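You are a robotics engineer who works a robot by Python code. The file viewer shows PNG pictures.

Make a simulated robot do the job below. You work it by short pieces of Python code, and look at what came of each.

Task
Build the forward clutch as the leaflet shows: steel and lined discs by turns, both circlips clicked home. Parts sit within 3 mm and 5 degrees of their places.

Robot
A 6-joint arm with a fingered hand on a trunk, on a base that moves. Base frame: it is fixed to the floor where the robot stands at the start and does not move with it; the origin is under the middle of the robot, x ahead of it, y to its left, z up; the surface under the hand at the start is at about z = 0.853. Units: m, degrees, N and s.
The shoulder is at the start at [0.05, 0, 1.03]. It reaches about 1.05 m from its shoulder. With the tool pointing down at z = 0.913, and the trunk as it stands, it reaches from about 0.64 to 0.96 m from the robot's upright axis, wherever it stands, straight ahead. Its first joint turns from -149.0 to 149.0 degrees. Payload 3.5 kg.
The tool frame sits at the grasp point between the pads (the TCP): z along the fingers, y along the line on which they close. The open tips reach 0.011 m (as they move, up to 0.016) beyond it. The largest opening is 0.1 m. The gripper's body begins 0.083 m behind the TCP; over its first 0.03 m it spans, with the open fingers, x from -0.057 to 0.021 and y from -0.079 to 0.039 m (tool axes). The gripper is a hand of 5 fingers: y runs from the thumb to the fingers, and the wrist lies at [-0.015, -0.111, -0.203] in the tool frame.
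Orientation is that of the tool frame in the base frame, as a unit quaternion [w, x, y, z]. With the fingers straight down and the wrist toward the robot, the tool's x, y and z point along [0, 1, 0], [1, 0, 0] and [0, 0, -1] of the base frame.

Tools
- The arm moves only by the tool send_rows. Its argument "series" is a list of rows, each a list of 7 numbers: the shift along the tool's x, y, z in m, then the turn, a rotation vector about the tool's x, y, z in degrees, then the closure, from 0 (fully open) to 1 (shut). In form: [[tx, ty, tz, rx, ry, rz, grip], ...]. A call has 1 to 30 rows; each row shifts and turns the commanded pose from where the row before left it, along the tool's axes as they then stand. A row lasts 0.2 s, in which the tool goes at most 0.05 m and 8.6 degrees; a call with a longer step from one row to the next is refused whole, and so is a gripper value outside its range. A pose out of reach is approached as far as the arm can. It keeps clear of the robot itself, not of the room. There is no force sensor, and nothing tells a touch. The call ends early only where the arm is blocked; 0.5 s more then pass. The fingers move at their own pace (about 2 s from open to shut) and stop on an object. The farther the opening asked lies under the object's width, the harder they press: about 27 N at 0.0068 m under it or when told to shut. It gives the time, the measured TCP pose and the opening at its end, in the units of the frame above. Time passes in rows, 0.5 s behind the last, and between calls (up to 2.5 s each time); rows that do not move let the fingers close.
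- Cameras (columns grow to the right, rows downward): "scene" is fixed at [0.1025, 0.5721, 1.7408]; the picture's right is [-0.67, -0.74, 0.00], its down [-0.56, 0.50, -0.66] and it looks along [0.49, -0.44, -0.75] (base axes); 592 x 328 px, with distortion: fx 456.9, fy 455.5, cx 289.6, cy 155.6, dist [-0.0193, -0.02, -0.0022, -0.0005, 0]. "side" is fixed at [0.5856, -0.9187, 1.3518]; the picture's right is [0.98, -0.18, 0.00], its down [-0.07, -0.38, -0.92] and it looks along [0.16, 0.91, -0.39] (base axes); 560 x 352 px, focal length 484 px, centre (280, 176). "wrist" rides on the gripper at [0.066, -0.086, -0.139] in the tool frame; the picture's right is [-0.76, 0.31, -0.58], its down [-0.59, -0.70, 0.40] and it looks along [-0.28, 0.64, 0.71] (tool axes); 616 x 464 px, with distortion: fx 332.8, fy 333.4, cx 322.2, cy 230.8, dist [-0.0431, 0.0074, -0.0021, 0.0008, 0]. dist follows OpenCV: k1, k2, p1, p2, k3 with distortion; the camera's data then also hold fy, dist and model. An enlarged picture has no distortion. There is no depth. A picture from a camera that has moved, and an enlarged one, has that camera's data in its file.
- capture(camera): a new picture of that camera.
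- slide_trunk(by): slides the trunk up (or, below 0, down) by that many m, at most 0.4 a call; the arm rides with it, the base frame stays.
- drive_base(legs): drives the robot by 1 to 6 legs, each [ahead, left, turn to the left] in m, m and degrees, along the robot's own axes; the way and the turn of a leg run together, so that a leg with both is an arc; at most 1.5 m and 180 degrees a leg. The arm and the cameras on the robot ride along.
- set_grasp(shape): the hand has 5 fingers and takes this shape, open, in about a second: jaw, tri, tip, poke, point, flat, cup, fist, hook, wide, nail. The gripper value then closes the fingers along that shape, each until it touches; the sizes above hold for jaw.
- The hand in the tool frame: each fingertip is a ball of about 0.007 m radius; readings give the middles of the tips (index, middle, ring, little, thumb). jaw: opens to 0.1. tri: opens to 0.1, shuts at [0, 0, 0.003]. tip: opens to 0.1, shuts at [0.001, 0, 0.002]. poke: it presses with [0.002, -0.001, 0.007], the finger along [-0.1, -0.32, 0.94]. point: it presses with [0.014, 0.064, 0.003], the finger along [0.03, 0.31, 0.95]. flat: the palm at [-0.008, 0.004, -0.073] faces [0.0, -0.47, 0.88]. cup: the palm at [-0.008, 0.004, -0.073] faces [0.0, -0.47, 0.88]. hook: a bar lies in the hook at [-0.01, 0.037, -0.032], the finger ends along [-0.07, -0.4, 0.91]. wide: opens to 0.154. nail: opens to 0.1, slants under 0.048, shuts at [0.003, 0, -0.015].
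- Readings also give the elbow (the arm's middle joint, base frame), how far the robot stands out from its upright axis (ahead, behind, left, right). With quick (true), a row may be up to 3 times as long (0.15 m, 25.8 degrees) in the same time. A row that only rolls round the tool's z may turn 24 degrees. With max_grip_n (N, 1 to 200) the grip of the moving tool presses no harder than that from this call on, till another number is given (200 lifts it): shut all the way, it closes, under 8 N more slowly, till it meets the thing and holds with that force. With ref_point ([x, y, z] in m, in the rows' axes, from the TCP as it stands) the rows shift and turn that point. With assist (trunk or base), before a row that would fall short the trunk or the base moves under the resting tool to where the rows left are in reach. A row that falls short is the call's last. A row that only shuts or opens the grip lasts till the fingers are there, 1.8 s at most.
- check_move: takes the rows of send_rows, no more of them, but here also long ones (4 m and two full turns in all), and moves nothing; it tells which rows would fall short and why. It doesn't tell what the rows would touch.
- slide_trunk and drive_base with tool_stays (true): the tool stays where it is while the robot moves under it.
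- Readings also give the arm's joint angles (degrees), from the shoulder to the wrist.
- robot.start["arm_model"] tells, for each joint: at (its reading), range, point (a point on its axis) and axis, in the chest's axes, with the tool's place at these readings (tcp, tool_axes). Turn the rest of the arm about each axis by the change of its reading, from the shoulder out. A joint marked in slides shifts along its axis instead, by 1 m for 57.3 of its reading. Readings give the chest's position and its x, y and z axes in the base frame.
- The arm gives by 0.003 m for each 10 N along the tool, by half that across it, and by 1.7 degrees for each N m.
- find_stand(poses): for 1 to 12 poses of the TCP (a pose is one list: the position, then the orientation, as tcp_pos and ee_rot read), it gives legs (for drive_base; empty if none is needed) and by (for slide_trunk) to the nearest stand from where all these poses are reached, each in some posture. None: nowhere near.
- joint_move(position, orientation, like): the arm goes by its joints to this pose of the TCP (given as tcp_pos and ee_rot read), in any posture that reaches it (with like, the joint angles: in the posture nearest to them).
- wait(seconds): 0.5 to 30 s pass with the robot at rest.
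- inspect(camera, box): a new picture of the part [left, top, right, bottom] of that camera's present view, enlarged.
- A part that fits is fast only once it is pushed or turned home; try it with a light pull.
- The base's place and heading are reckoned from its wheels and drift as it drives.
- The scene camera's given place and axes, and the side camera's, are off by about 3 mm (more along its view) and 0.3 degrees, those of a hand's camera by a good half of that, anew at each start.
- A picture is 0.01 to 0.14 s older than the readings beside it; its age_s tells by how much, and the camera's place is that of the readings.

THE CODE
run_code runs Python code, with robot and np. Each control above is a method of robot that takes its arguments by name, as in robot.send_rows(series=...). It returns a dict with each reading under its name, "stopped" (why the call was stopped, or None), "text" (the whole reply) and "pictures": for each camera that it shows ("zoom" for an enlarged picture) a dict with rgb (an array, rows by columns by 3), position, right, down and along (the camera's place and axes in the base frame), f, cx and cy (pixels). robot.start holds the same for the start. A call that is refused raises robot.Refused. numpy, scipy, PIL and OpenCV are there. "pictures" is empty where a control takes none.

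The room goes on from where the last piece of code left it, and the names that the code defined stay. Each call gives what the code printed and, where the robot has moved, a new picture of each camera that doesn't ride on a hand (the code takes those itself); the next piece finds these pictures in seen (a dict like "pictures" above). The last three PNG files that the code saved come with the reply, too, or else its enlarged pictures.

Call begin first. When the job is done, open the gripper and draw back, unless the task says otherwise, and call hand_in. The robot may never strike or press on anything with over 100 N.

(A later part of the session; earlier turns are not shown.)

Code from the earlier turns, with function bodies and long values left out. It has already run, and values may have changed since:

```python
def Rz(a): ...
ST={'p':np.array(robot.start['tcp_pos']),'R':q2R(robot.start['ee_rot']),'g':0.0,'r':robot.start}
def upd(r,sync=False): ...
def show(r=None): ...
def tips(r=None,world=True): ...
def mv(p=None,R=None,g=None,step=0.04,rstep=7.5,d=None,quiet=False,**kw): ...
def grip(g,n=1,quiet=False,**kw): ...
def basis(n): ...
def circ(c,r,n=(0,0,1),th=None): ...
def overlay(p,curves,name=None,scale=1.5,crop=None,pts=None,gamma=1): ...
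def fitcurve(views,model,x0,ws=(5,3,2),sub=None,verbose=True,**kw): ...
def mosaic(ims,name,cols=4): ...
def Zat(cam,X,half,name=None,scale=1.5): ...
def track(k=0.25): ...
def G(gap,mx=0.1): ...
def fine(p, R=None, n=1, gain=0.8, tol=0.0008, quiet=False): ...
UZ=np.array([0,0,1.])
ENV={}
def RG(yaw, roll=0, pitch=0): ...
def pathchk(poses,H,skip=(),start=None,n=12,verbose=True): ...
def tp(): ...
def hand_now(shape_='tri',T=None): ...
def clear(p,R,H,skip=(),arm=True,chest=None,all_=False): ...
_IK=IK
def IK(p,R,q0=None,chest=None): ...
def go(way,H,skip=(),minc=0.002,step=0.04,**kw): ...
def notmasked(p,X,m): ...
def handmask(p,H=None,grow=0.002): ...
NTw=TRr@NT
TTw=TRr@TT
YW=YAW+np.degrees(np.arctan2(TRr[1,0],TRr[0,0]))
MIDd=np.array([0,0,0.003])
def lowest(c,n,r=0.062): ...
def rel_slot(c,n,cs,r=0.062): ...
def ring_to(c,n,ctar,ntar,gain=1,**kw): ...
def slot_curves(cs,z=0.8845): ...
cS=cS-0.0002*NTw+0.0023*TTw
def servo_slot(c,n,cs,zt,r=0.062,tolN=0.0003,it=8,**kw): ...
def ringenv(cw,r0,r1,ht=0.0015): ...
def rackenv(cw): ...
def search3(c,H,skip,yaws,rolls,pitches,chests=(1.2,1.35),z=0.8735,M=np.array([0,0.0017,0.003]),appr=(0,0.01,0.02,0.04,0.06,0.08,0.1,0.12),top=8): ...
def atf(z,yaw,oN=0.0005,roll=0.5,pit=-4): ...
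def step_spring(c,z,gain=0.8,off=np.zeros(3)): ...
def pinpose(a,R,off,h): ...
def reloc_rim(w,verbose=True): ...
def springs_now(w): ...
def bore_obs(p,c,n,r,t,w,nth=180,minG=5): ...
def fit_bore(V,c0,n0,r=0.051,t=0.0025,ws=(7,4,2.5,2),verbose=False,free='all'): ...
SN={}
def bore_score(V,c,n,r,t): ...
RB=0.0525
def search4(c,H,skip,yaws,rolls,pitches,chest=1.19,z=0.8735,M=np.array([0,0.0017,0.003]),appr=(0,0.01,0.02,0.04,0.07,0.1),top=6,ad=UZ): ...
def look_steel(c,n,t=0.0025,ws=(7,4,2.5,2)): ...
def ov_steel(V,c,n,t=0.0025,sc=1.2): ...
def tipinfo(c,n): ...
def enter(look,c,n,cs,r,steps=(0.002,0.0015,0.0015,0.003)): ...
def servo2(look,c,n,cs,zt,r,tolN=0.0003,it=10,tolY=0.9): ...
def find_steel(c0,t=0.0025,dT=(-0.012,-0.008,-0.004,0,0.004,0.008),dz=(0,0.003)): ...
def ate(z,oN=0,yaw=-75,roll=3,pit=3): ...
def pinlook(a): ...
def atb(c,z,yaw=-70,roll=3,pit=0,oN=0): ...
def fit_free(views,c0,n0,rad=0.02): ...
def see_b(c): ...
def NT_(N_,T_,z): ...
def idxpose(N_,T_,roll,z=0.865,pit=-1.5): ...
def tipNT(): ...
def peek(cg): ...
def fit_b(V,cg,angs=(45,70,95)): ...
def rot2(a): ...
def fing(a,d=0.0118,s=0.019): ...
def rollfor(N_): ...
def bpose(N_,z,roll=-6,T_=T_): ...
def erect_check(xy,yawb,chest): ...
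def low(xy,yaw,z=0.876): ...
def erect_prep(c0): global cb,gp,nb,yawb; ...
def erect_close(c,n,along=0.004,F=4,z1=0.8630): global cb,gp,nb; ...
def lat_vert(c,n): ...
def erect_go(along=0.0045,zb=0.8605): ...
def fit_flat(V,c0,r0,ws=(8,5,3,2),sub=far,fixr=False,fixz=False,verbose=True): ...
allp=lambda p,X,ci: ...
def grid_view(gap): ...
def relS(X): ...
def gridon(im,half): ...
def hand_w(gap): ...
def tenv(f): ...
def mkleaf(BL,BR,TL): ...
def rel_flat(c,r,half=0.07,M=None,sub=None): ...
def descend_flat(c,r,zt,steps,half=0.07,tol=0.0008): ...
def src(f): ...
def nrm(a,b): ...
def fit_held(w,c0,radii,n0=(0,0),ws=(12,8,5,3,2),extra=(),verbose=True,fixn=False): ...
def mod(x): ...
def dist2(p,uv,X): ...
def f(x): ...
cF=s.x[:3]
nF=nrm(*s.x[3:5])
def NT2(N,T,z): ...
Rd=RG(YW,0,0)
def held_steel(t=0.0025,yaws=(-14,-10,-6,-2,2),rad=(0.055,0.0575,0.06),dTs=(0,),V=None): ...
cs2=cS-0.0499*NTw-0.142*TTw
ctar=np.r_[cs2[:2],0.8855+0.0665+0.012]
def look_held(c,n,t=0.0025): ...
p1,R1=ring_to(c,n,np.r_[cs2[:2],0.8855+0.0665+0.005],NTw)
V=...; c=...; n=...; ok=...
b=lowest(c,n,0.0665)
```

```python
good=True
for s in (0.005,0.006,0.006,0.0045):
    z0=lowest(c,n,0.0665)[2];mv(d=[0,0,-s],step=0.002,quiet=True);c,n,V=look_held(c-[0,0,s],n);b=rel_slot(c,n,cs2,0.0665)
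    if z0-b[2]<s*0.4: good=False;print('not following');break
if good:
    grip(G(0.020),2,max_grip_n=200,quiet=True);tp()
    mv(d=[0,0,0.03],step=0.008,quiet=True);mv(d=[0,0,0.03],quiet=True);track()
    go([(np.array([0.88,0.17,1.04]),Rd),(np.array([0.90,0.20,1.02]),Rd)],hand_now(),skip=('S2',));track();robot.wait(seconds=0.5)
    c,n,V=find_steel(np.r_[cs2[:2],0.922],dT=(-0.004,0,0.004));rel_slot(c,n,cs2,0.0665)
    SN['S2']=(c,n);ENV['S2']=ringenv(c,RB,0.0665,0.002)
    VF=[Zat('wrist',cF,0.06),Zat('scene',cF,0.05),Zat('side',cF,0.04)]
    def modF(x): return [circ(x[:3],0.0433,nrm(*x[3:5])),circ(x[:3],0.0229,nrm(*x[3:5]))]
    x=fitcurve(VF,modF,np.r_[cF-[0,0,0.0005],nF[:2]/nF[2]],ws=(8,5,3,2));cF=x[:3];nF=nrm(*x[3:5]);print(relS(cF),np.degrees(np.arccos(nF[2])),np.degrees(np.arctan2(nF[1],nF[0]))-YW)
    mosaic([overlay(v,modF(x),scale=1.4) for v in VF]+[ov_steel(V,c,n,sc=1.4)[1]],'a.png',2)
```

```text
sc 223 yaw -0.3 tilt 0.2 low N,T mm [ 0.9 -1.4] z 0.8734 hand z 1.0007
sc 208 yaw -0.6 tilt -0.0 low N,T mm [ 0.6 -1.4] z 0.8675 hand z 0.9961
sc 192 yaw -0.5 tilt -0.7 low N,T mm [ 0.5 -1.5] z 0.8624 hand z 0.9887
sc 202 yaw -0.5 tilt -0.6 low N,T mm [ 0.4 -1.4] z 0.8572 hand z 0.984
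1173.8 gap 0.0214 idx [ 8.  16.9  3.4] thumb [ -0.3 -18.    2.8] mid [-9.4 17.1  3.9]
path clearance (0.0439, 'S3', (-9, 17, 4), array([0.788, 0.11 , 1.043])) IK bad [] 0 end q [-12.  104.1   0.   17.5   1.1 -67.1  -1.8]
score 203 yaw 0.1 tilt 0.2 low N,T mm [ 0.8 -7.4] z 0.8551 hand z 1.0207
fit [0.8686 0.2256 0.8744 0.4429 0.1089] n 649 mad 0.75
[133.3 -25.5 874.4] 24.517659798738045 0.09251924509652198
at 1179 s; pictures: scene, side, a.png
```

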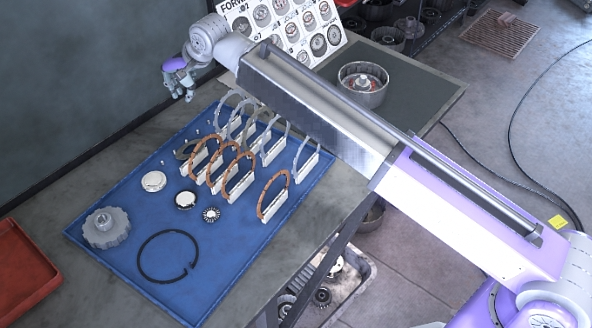

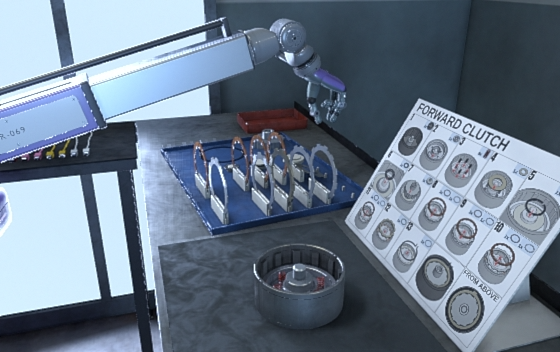

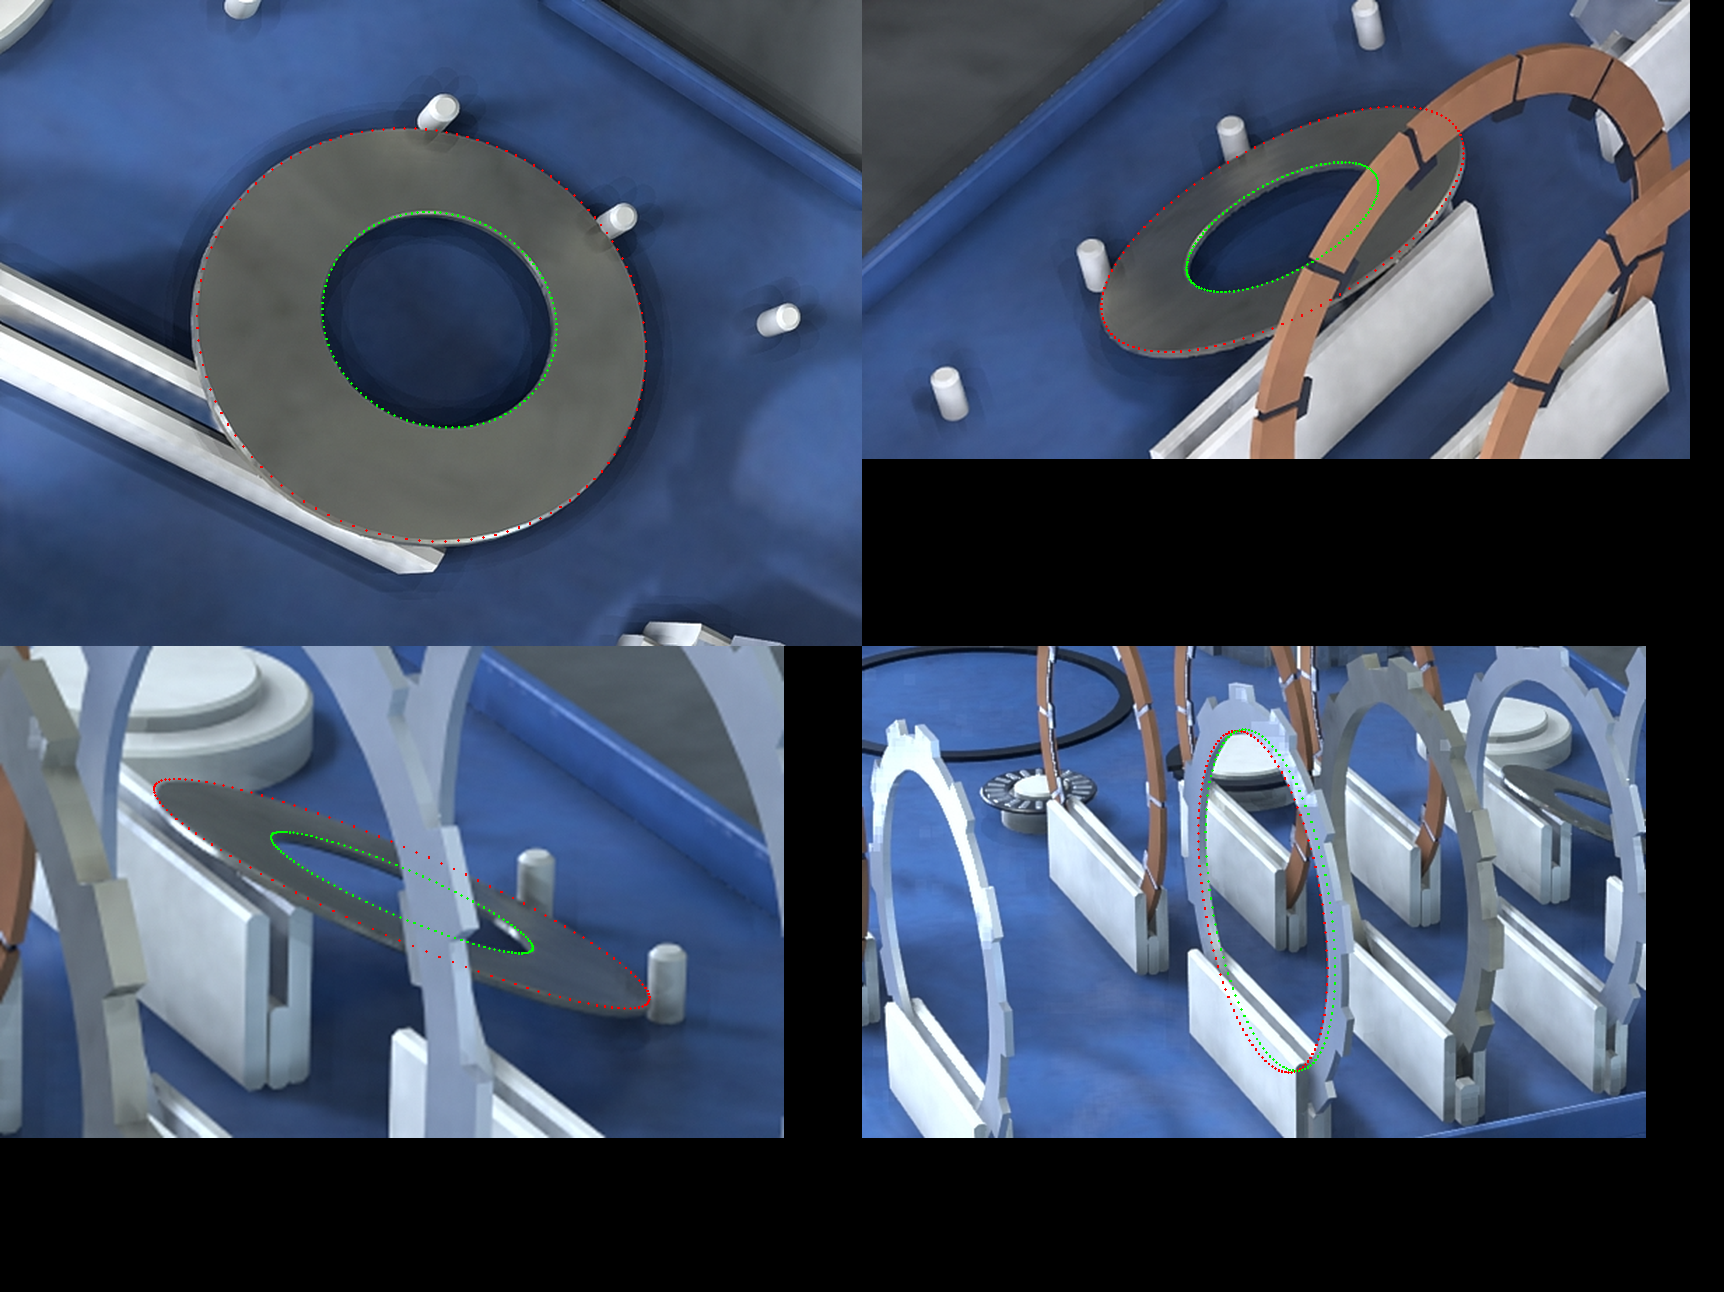

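```python
TF=-0.0255
Rt=RG(YW,0,-10);M0=NT2(0.1042,TF,0.8863);p0=M0-Rt@MIDd
grip(G(0.031),2,max_grip_n=200,quiet=True);Ht=hand_now();tp()
way=[(p0+0.03*NTw+[0,0,0.12],Rt),(p0+0.012*NTw+[0,0,0.05],Rt),(p0+[0,0,0.02],Rt)]
print(clear(p0,Rt,Ht,all_=True))
go(way,Ht,step=0.02);track();fine(p0+[0,0,0.02],Rt,n=2,gain=0.6)
def ringF(V,c,n,ws=(7,4,2.5,2)):
    ms={id(p):handmask(p) for p in V}
    a0,b0=basis(n)
    def un(x):
        nn=n+a0*x[3]*20+b0*x[4]*20;return x[:3],nn/np.linalg.norm(nn)
    x=fitcurve(V,lambda x:[circ(un(x)[0],r_,un(x)[1]) for r_ in (0.0433,0.0229)],np.r_[c,0,0],ws=ws,sub=lambda p,X,ci:notmasked(p,X,ms[id(p)]),verbose=False)
    return un(x)
def tipF(c,n):
    T=tips()[[0,1,4]];u=UZ-n*n[2];u/=np.linalg.norm(u)
    print('ring',relS(c),'tilt',np.degrees(np.arccos(n[2])).round(1),'az',(np.degrees(np.arctan2(n[1],n[0]))-YW).round(1),'| tips u',((T-c)@u*1000).round(1),'n',((T-c)@n*1000).round(1),'side',((T-c)@np.cross(u,n)*1000).round(1),'gap',ST['r']['finger_gap'])
def seeF(c,n,half=0.055): return [Zat('wrist',c,half*1.2),Zat('scene',c,half),Zat('side',c,half*0.9)]
def ovF(V,c,n,sc=1): return [overlay(v,[circ(c,0.0433,n),circ(c,0.0229,n)],scale=sc,pts=tips()[[0,1,4]]) for v in V]
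V=seeF(cF,nF);tipF(cF,nF);mosaic(ovF(V,cF,nF,1.3),'a.png',2)
```

```text
1180.6 gap 0.0319 idx [ 7.5 23.1  2.8] thumb [  0.2 -22.7   3. ] mid [-9.1 22.   4. ]
[(0.006, 'rackL4', (0, -23, 3)), (0.0074, 'S4', (-39, -3, -48)), (0.012, 'L3', (0, -41, -48)), (0.0189, 'rackL3', (0, -26, -4))]
path clearance (0.0095, 'L3', (0, -41, -48), array([0.841, 0.219, 0.909])) IK bad [] 0 end q [-14.4  97.5   0.   15.6  -0.3 -70.4   0.8]
fine err mm [-0.  -1.   0.1] rot [ 0.19 -0.09 -0.19]
ring [133.3 -25.5 874.4] tilt 24.5 az 0.1 | tips u [17.8 18.6 62.1] n [22.6 21.1 10.8] side [  6.5 -10.1  -0.7] gap 0.0317
at 1185 s; pictures: scene, side, a.png
```

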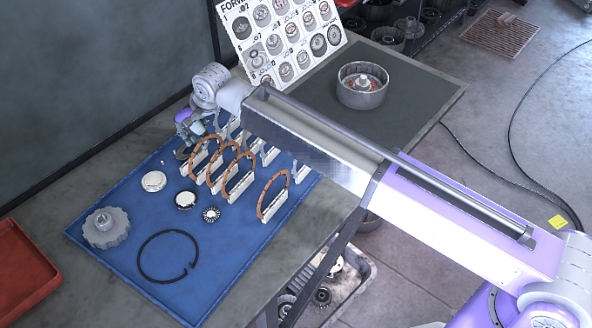

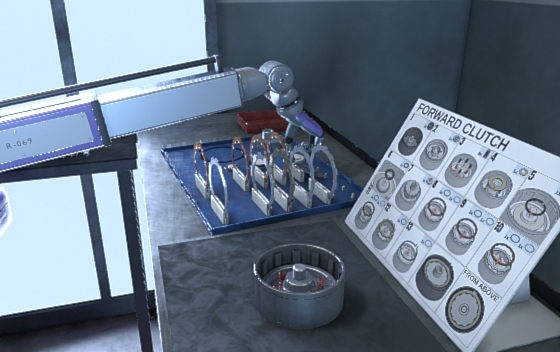

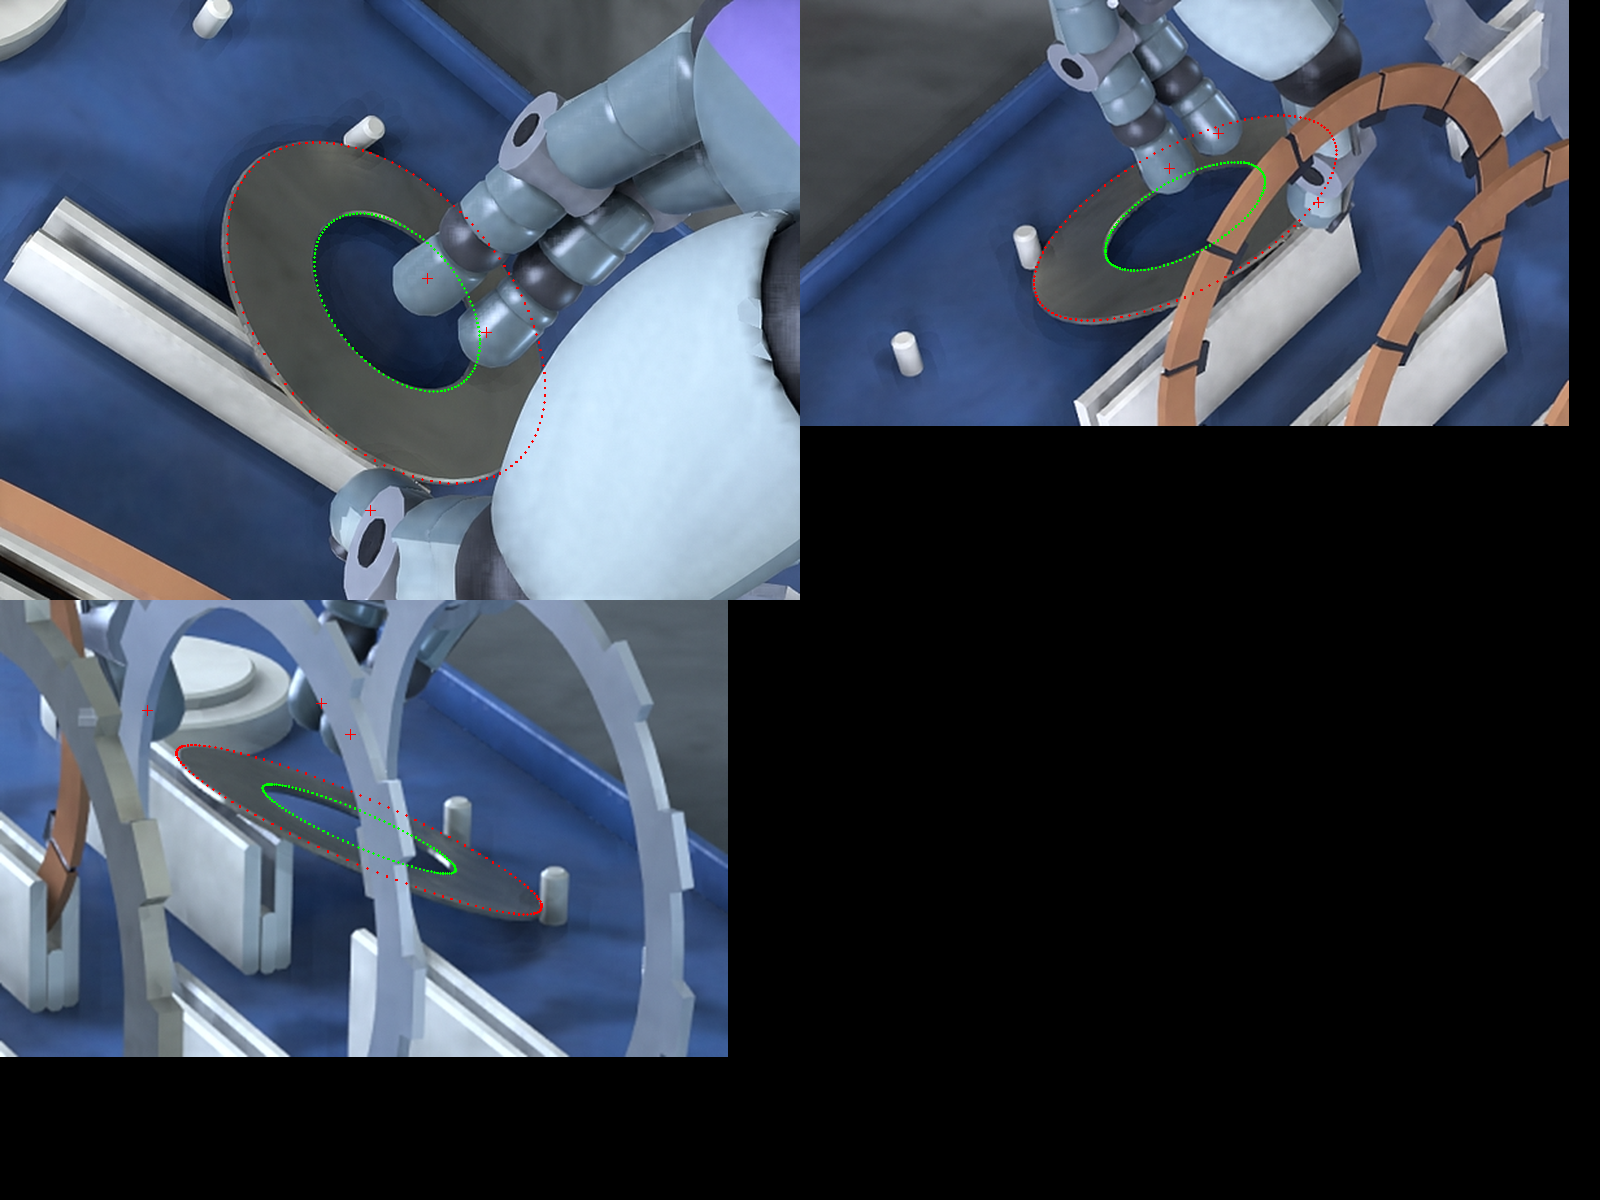

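```python
p0=p0+0.0012*TTw+0.0005*NTw
mv(p0,Rt,step=0.004,quiet=True);fine(p0,Rt,n=2,gain=0.6);tipF(cF,nF)
for i in range(2): grip(G(0.012),1,max_grip_n=4,quiet=True)
tp();V=seeF(cF,nF);c,n=ringF(V,cF,nF);tipF(c,n);mosaic(ovF(V,c,n,1.3),'a.png',2)
```

```text
fine err mm [ 0.3 -0.5  0.1] rot [-0.16  0.09  0.14]
ring [133.3 -25.5 874.4] tilt 24.5 az 0.1 | tips u [ 8.7  9.5 53. ] n [ 4.6  3.3 -6.9] side [ 8.5 -8.1  1.2] gap 0.0317
1188.8 gap 0.0192 idx [ 8.6 17.1  4.2] thumb [ -0.6 -15.8   2.4] mid [-7.1 16.6  3.8]
ring [133.3 -25.  873.9] tilt 23.9 az -3.9 | tips u [15.  14.6 46.7] n [ 2.2  3.  -3.6] side [ 7.7 -8.  -3.7] gap 0.0192
at 1189 s; pictures: scene, side, a.png
```

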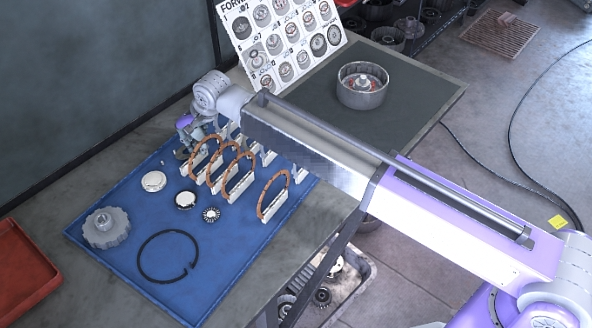

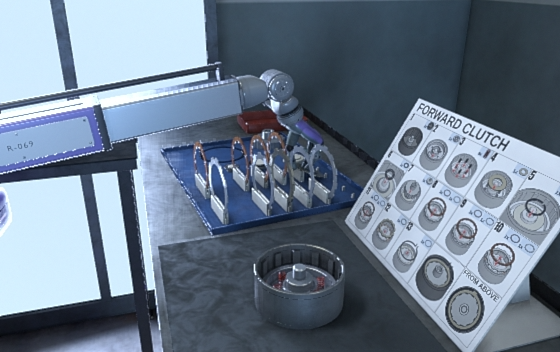

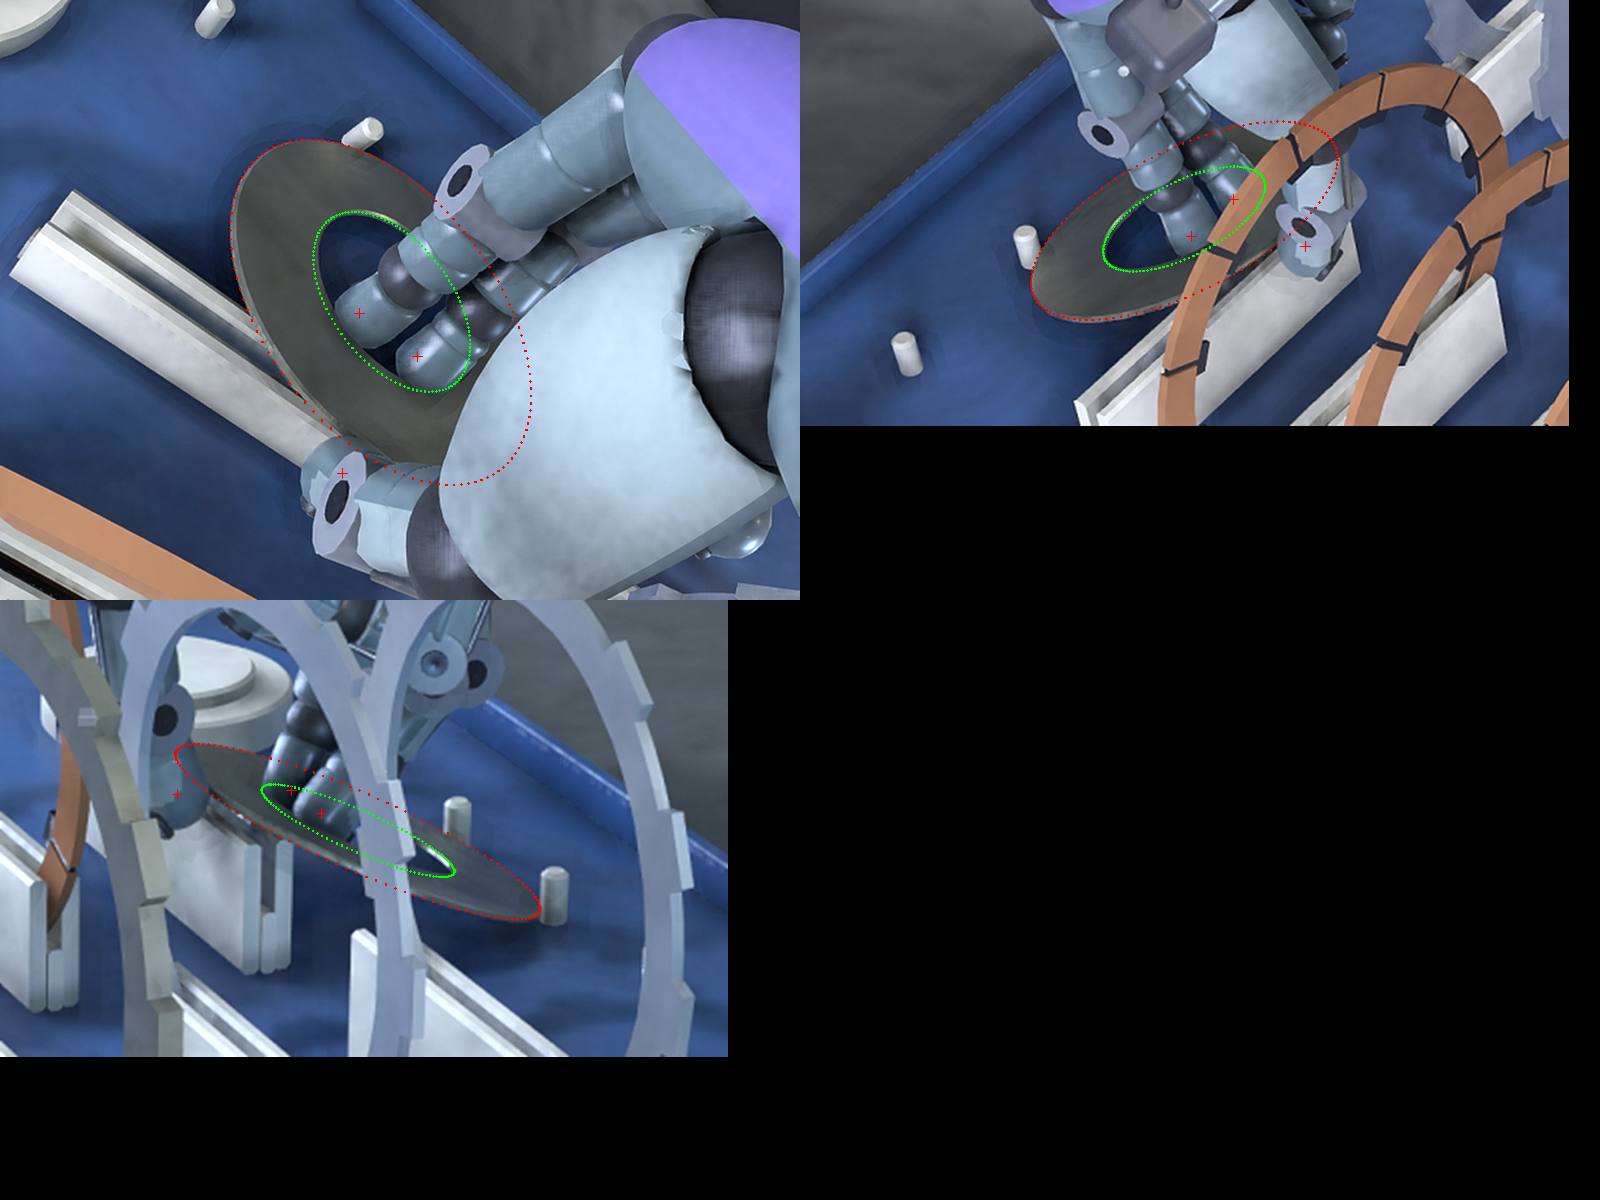

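```python
PV=(0.1719,0.8555)
def arcp(th,pit,rad=0.0745):
    R=RG(YW,0,pit);m=NT2(PV[0]-rad*np.cos(np.radians(th)),TF+0.0008,PV[1]+rad*np.sin(np.radians(th)));return m-R@MIDd,R
def guess(th):
    a=np.radians(th);n=np.sin(a)*NTw+np.cos(a)*UZ;return NT2(PV[0]-0.0433*np.cos(a),TF,PV[1]+0.0433*np.sin(a))+0.001*n,n
ims=[];th0=24.5
for th,pit in ((33,-10),(42,-9)):
    for t_ in np.linspace(th0,th,5)[1:]: p,R=arcp(t_,pit);mv(p,R,g=G(0.008),quiet=True,max_grip_n=4)
    th0=th;tp();c,n=guess(th);V=seeF(c,n);c,n=ringF(V,c,n,ws=(12,8,4,2.5,2));tipF(c,n);ims+=ovF(V,c,n,1)
mosaic(ims,'a.png',3)
```

```text
1191.2 gap 0.0186 idx [ 8.6 17.1  4.2] thumb [ -0.3 -15.4   3.7] mid [-7.9 16.4  3.6]
ring [135.2 -25.1 879.4] tilt 33.2 az -2.4 | tips u [16.2 16.5 46. ] n [ 5.4  6.2 -6.6] side [ 7.6 -9.  -2.8] gap 0.0186
1193.9 gap 0.0131 idx [ 8.5 14.6  3.1] thumb [ -0.3 -14.6   2. ] mid [-9.  11.8  2.8]
ring [139.8 -26.1 883.9] tilt 40.7 az -0.5 | tips u [21.8 24.3 47.3] n [ 7.9  6.9 -6.3] side [ 8.  -9.5 -1.1] gap 0.0131
at 1194 s; pictures: scene, side, a.png
```

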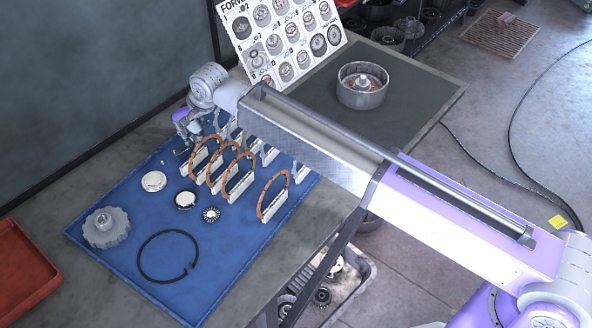

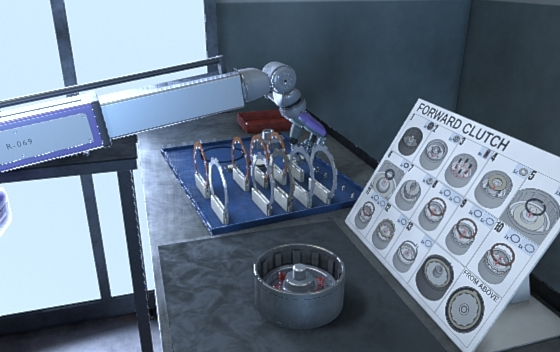

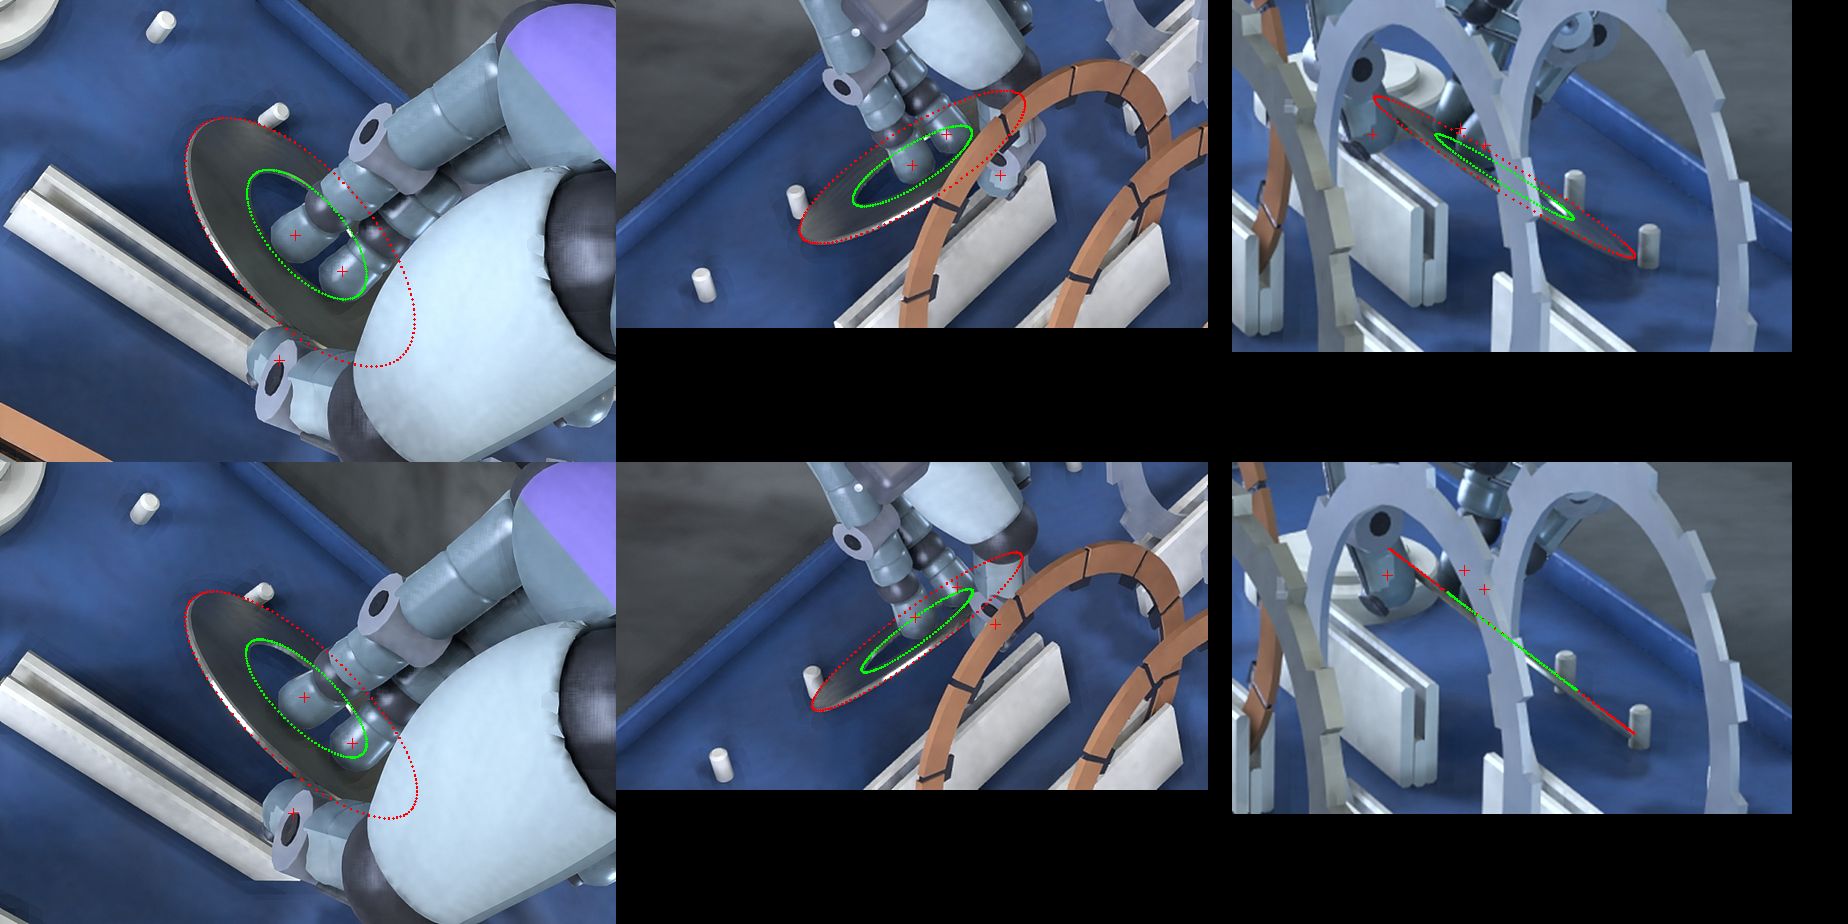

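```python
ims=[]
for th,pit,rad in ((48,-8,0.0715),(56,-7,0.070)):
    for t_ in np.linspace(th0,th,4)[1:]: p,R=arcp(t_,pit,rad);mv(p,R,g=G(0.008),quiet=True,max_grip_n=4)
    th0=th;tp();c,n=guess(th);V=seeF(c,n);c,n=ringF(V,c,n,ws=(12,8,4,2.5,2));tipF(c,n);ims+=ovF(V,c,n,1);show()
mosaic(ims,'a.png',3)
```

```text
1196.1 gap 0.0123 idx [ 8.4 11.9  2.7] thumb [  0.5 -12.4   1.6] mid [-9.  11.3  2.4]
ring [142.6 -27.2 887.4] tilt 50.0 az 0.0 | tips u [21.5 22.2 40.3] n [ 6.7  6.6 -8.7] side [ 9.3 -8.1  1.4] gap 0.0123
t 1196.1 tcp [0.8583 0.2223 0.9126] err mm [-1.5 -2.   1. ] rot err [-0.4  0.   0.1] gap 0.0123 J [-14.4, 97.5, 0.0, 16.1, -0.6, -68.5, 0.6] stopped None
1197.8 gap 0.0085 idx [ 8.6 10.5  3. ] thumb [-0.8 -9.8  2.2] mid [-9.3  9.4  2.6]
ring [148.3 -25.8 893.4] tilt 57.0 az 1.3 | tips u [20.5 21.9 34.3] n [  4.7   3.9 -10.5] side [ 8.8 -9.  -0.1] gap 0.0085
t 1197.8 tcp [0.8663 0.2248 0.9175] err mm [-1.9 -1.6  1. ] rot err [-0.3 -0.3  0.1] gap 0.0085 J [-14.4, 97.7, 0.0, 16.4, -0.5, -67.5, 0.6] stopped None
at 1198 s; pictures: scene, side, a.png
```

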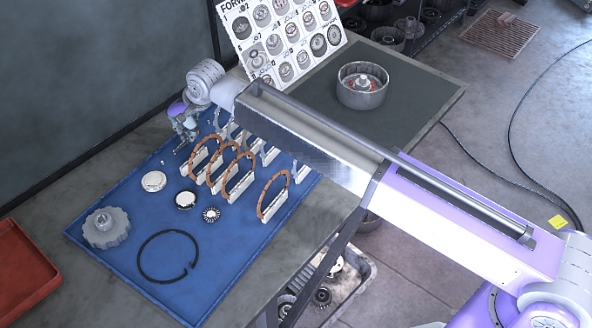

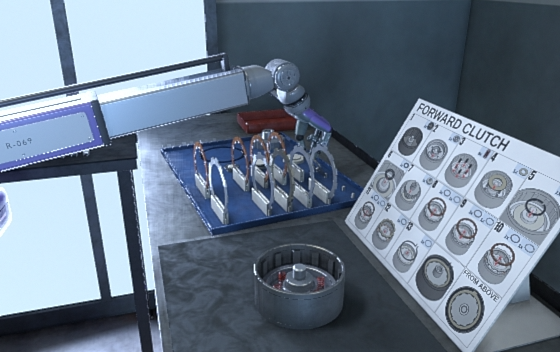

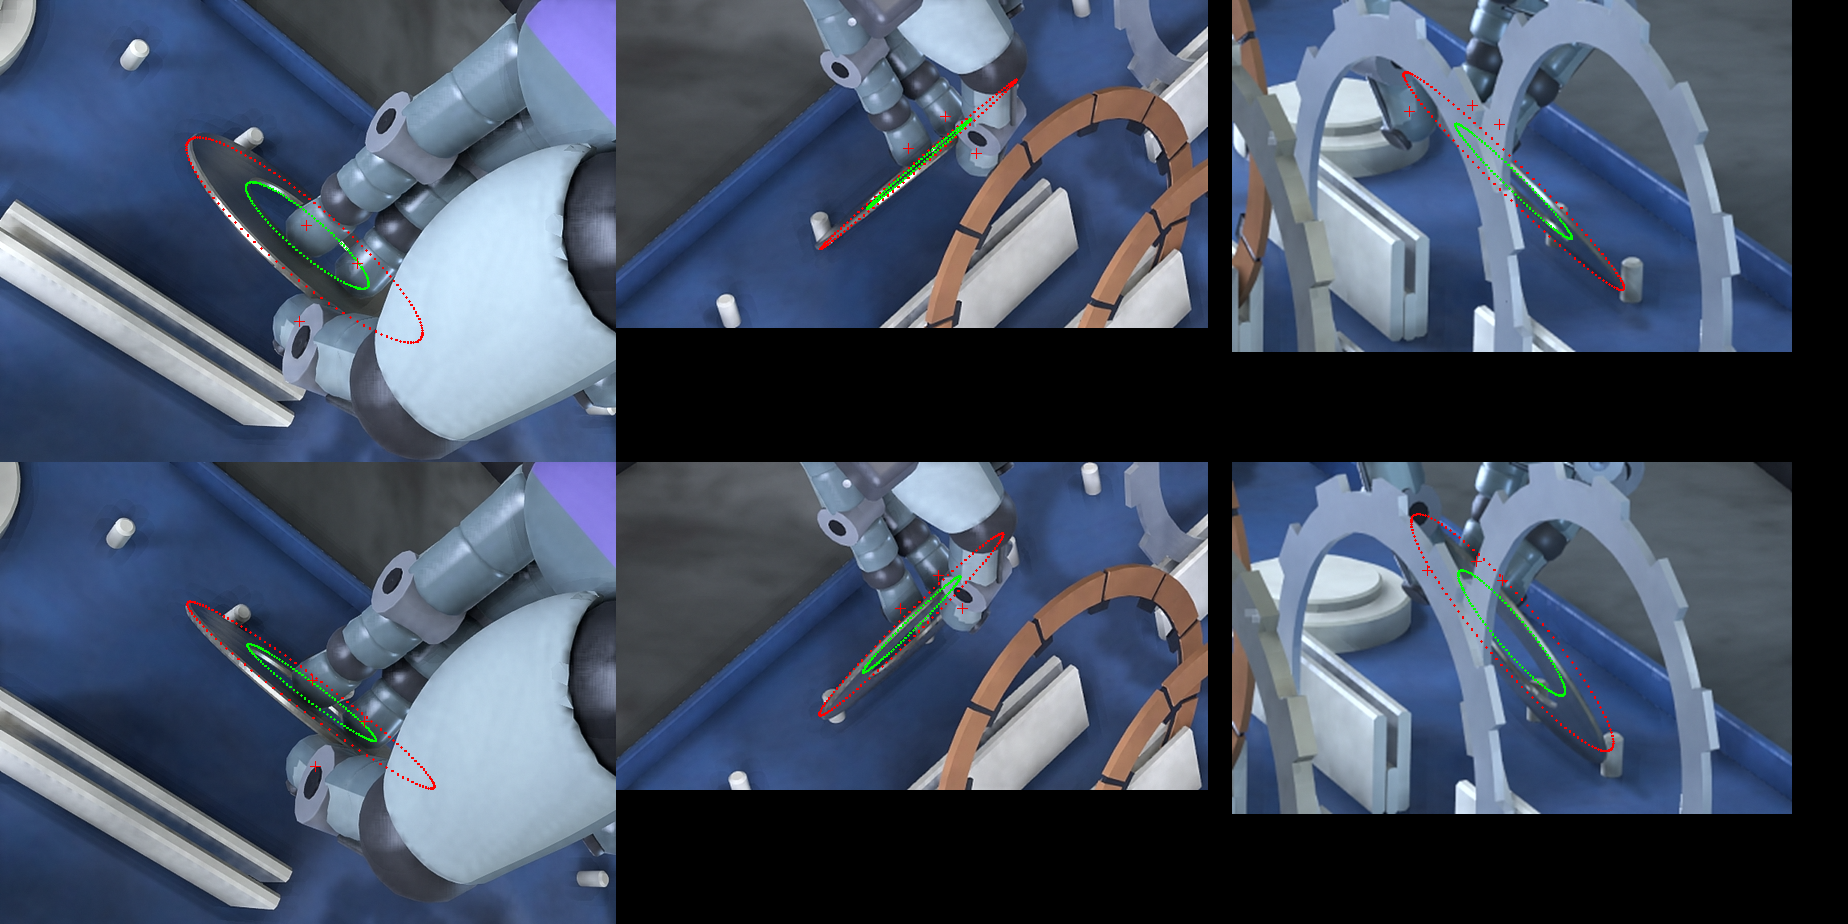

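```python
ims=[]
for th,pit,rad in ((68,-5,0.073),(80,-3,0.075)):
    for t_ in np.linspace(th0,th,5)[1:]: p,R=arcp(t_,pit,rad);mv(p,R,g=G(0.008),quiet=True,max_grip_n=4)
    th0=th;robot.wait(seconds=0.5);tp();c,n=guess(th-2);V=seeF(c,n);c,n=ringF(V,c,n,ws=(12,8,4,2.5,2));tipF(c,n);ims+=ovF(V,c,n,1);show()
mosaic(ims,'a.png',3)
```

```text
1200.7 gap 0.0096 idx [ 8.1 11.4  2.8] thumb [  0.3 -11.9   1.5] mid [-9.5 10.8  4.8]
ring [156.  -27.6 892.1] tilt 68.5 az 0.9 | tips u [27.6 26.2 39.2] n [  9.7   8.1 -10.6] side [12.  -5.5  4.6] gap 0.0096
t 1200.7 tcp [0.8782 0.2298 0.9251] err mm [-1.4  0.7 -1.1] rot err [-0.1  0.1  0. ] gap 0.0096 J [-14.4, 98.0, 0.0, 16.8, -0.3, -66.1, 0.6] stopped None
1203.3 gap 0.0096 idx [ 8.1 11.4  2.8] thumb [  0.3 -11.9   1.5] mid [-9.5 10.8  4.8]
ring [159.1 -26.5 897. ] tilt 79.7 az -0.2 | tips u [29.5 27.7 36.3] n [16.8 15.8 -5.5] side [11.1 -6.6  3.2] gap 0.0096
t 1203.3 tcp [0.8932 0.2336 0.9325] err mm [-0.2  1.1  0.1] rot err [-0.2  0.4  0. ] gap 0.0096 J [-14.4, 98.2, 0.0, 17.2, -0.3, -64.5, 0.6] stopped None
at 1204 s; pictures: scene, side, a.png
```

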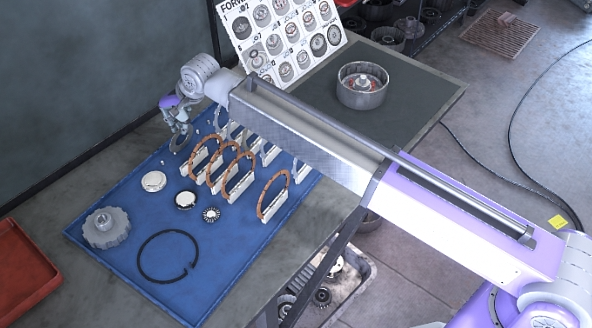

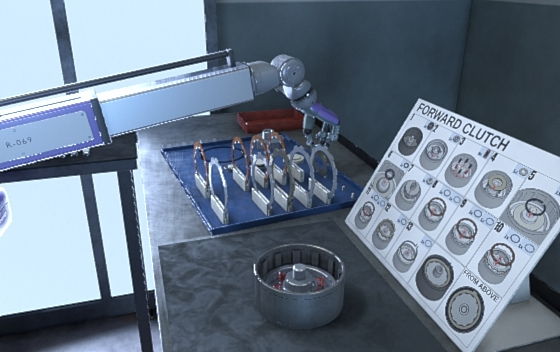

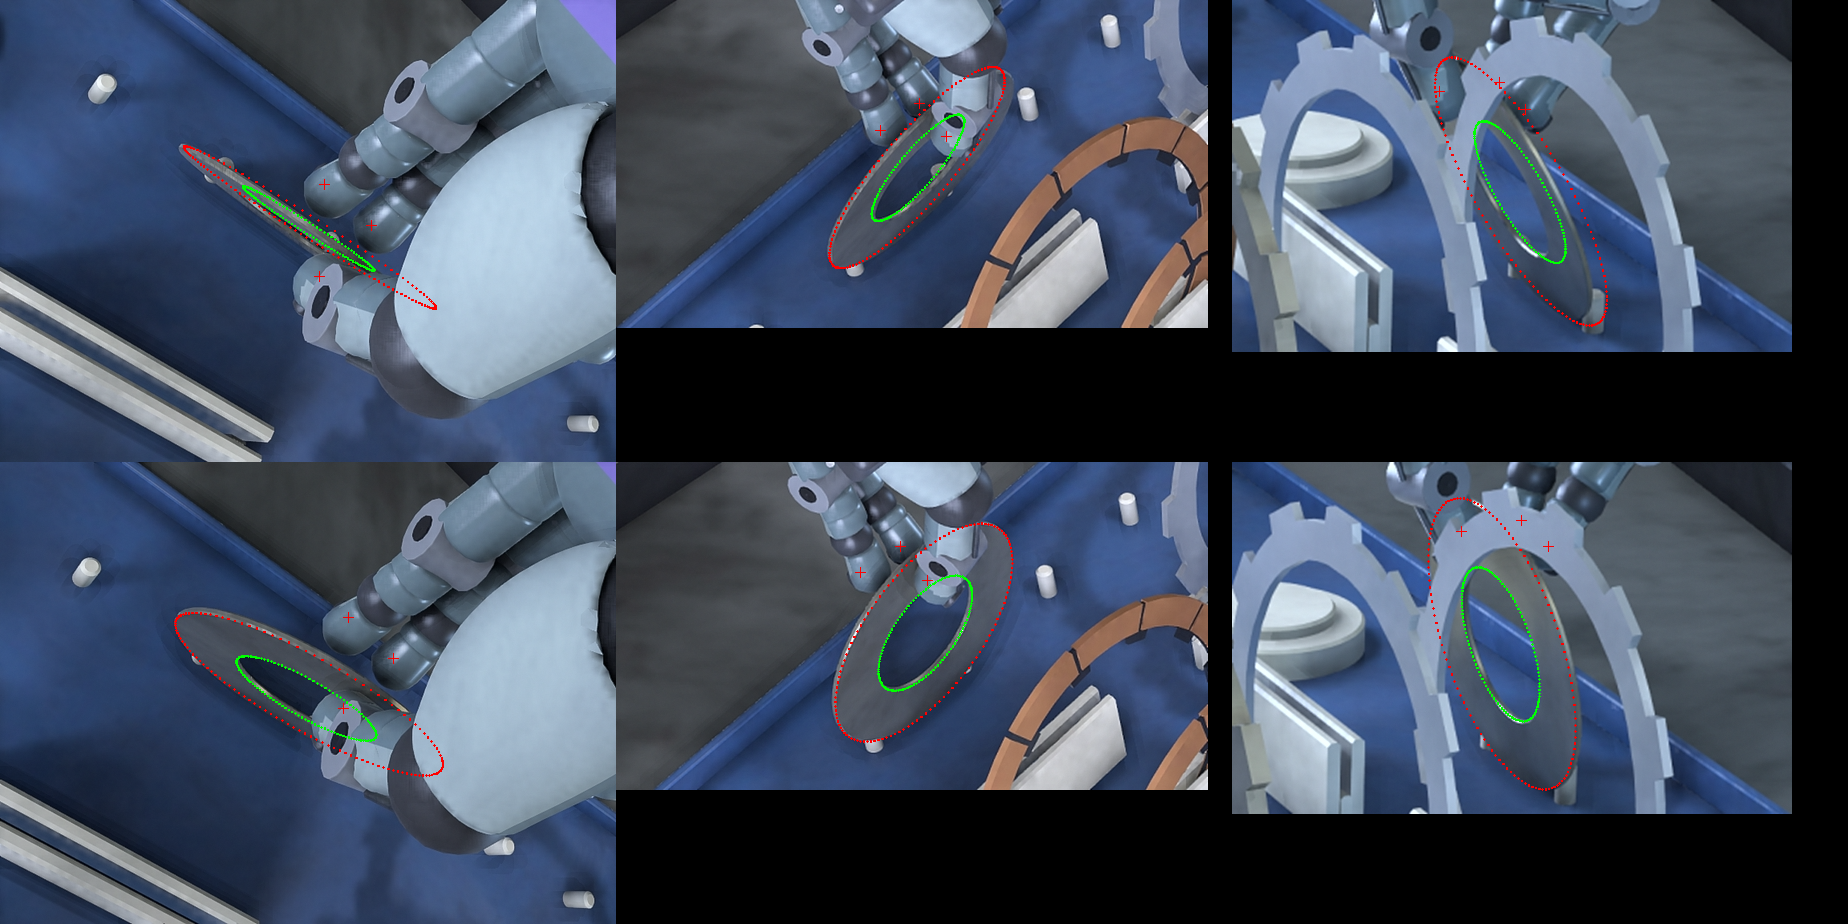

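```python
mv(d=0.002*NTw+[0,0,0.001],step=0.002,quiet=True)
mv(R=RG(YW,0,-5),quiet=True)
for i in range(3): grip(1,1,max_grip_n=15,quiet=True)
tp();c,n=guess(85);c=c-0.005*NTw;V=seeF(c,n);c,n=ringF(V,c,n,ws=(12,8,4,2.5,2));tipF(c,n)
mv(d=[0,0,0.015],step=0.003,quiet=True);robot.wait(seconds=1.5);tp()
c=c+[0,0,0.015];V=seeF(c,n);c,n=ringF(V,c,n,ws=(12,8,4,2.5,2));tipF(c,n);mosaic(ovF(V,c,n,1.2),'a.png',2)
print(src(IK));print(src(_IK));print(ST['r']['chest position'])
```

```text
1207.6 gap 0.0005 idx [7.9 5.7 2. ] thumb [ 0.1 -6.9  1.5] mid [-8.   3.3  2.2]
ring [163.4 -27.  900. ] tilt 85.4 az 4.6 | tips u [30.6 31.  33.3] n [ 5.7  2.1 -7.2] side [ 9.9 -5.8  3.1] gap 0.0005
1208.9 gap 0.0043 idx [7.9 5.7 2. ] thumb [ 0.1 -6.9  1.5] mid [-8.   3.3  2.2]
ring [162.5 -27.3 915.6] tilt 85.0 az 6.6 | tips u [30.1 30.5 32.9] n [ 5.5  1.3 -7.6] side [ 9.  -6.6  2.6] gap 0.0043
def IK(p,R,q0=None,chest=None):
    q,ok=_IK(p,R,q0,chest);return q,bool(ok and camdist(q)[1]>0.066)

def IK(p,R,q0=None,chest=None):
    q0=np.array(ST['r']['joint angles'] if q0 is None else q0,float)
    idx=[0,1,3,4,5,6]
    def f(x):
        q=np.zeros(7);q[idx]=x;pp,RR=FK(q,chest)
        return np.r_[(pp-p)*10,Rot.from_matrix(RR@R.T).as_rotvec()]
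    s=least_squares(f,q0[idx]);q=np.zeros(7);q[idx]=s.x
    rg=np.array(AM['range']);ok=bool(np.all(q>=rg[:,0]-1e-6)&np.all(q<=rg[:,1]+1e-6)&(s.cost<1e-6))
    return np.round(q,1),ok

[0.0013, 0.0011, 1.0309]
at 1210 s; pictures: scene, side, a.png
```

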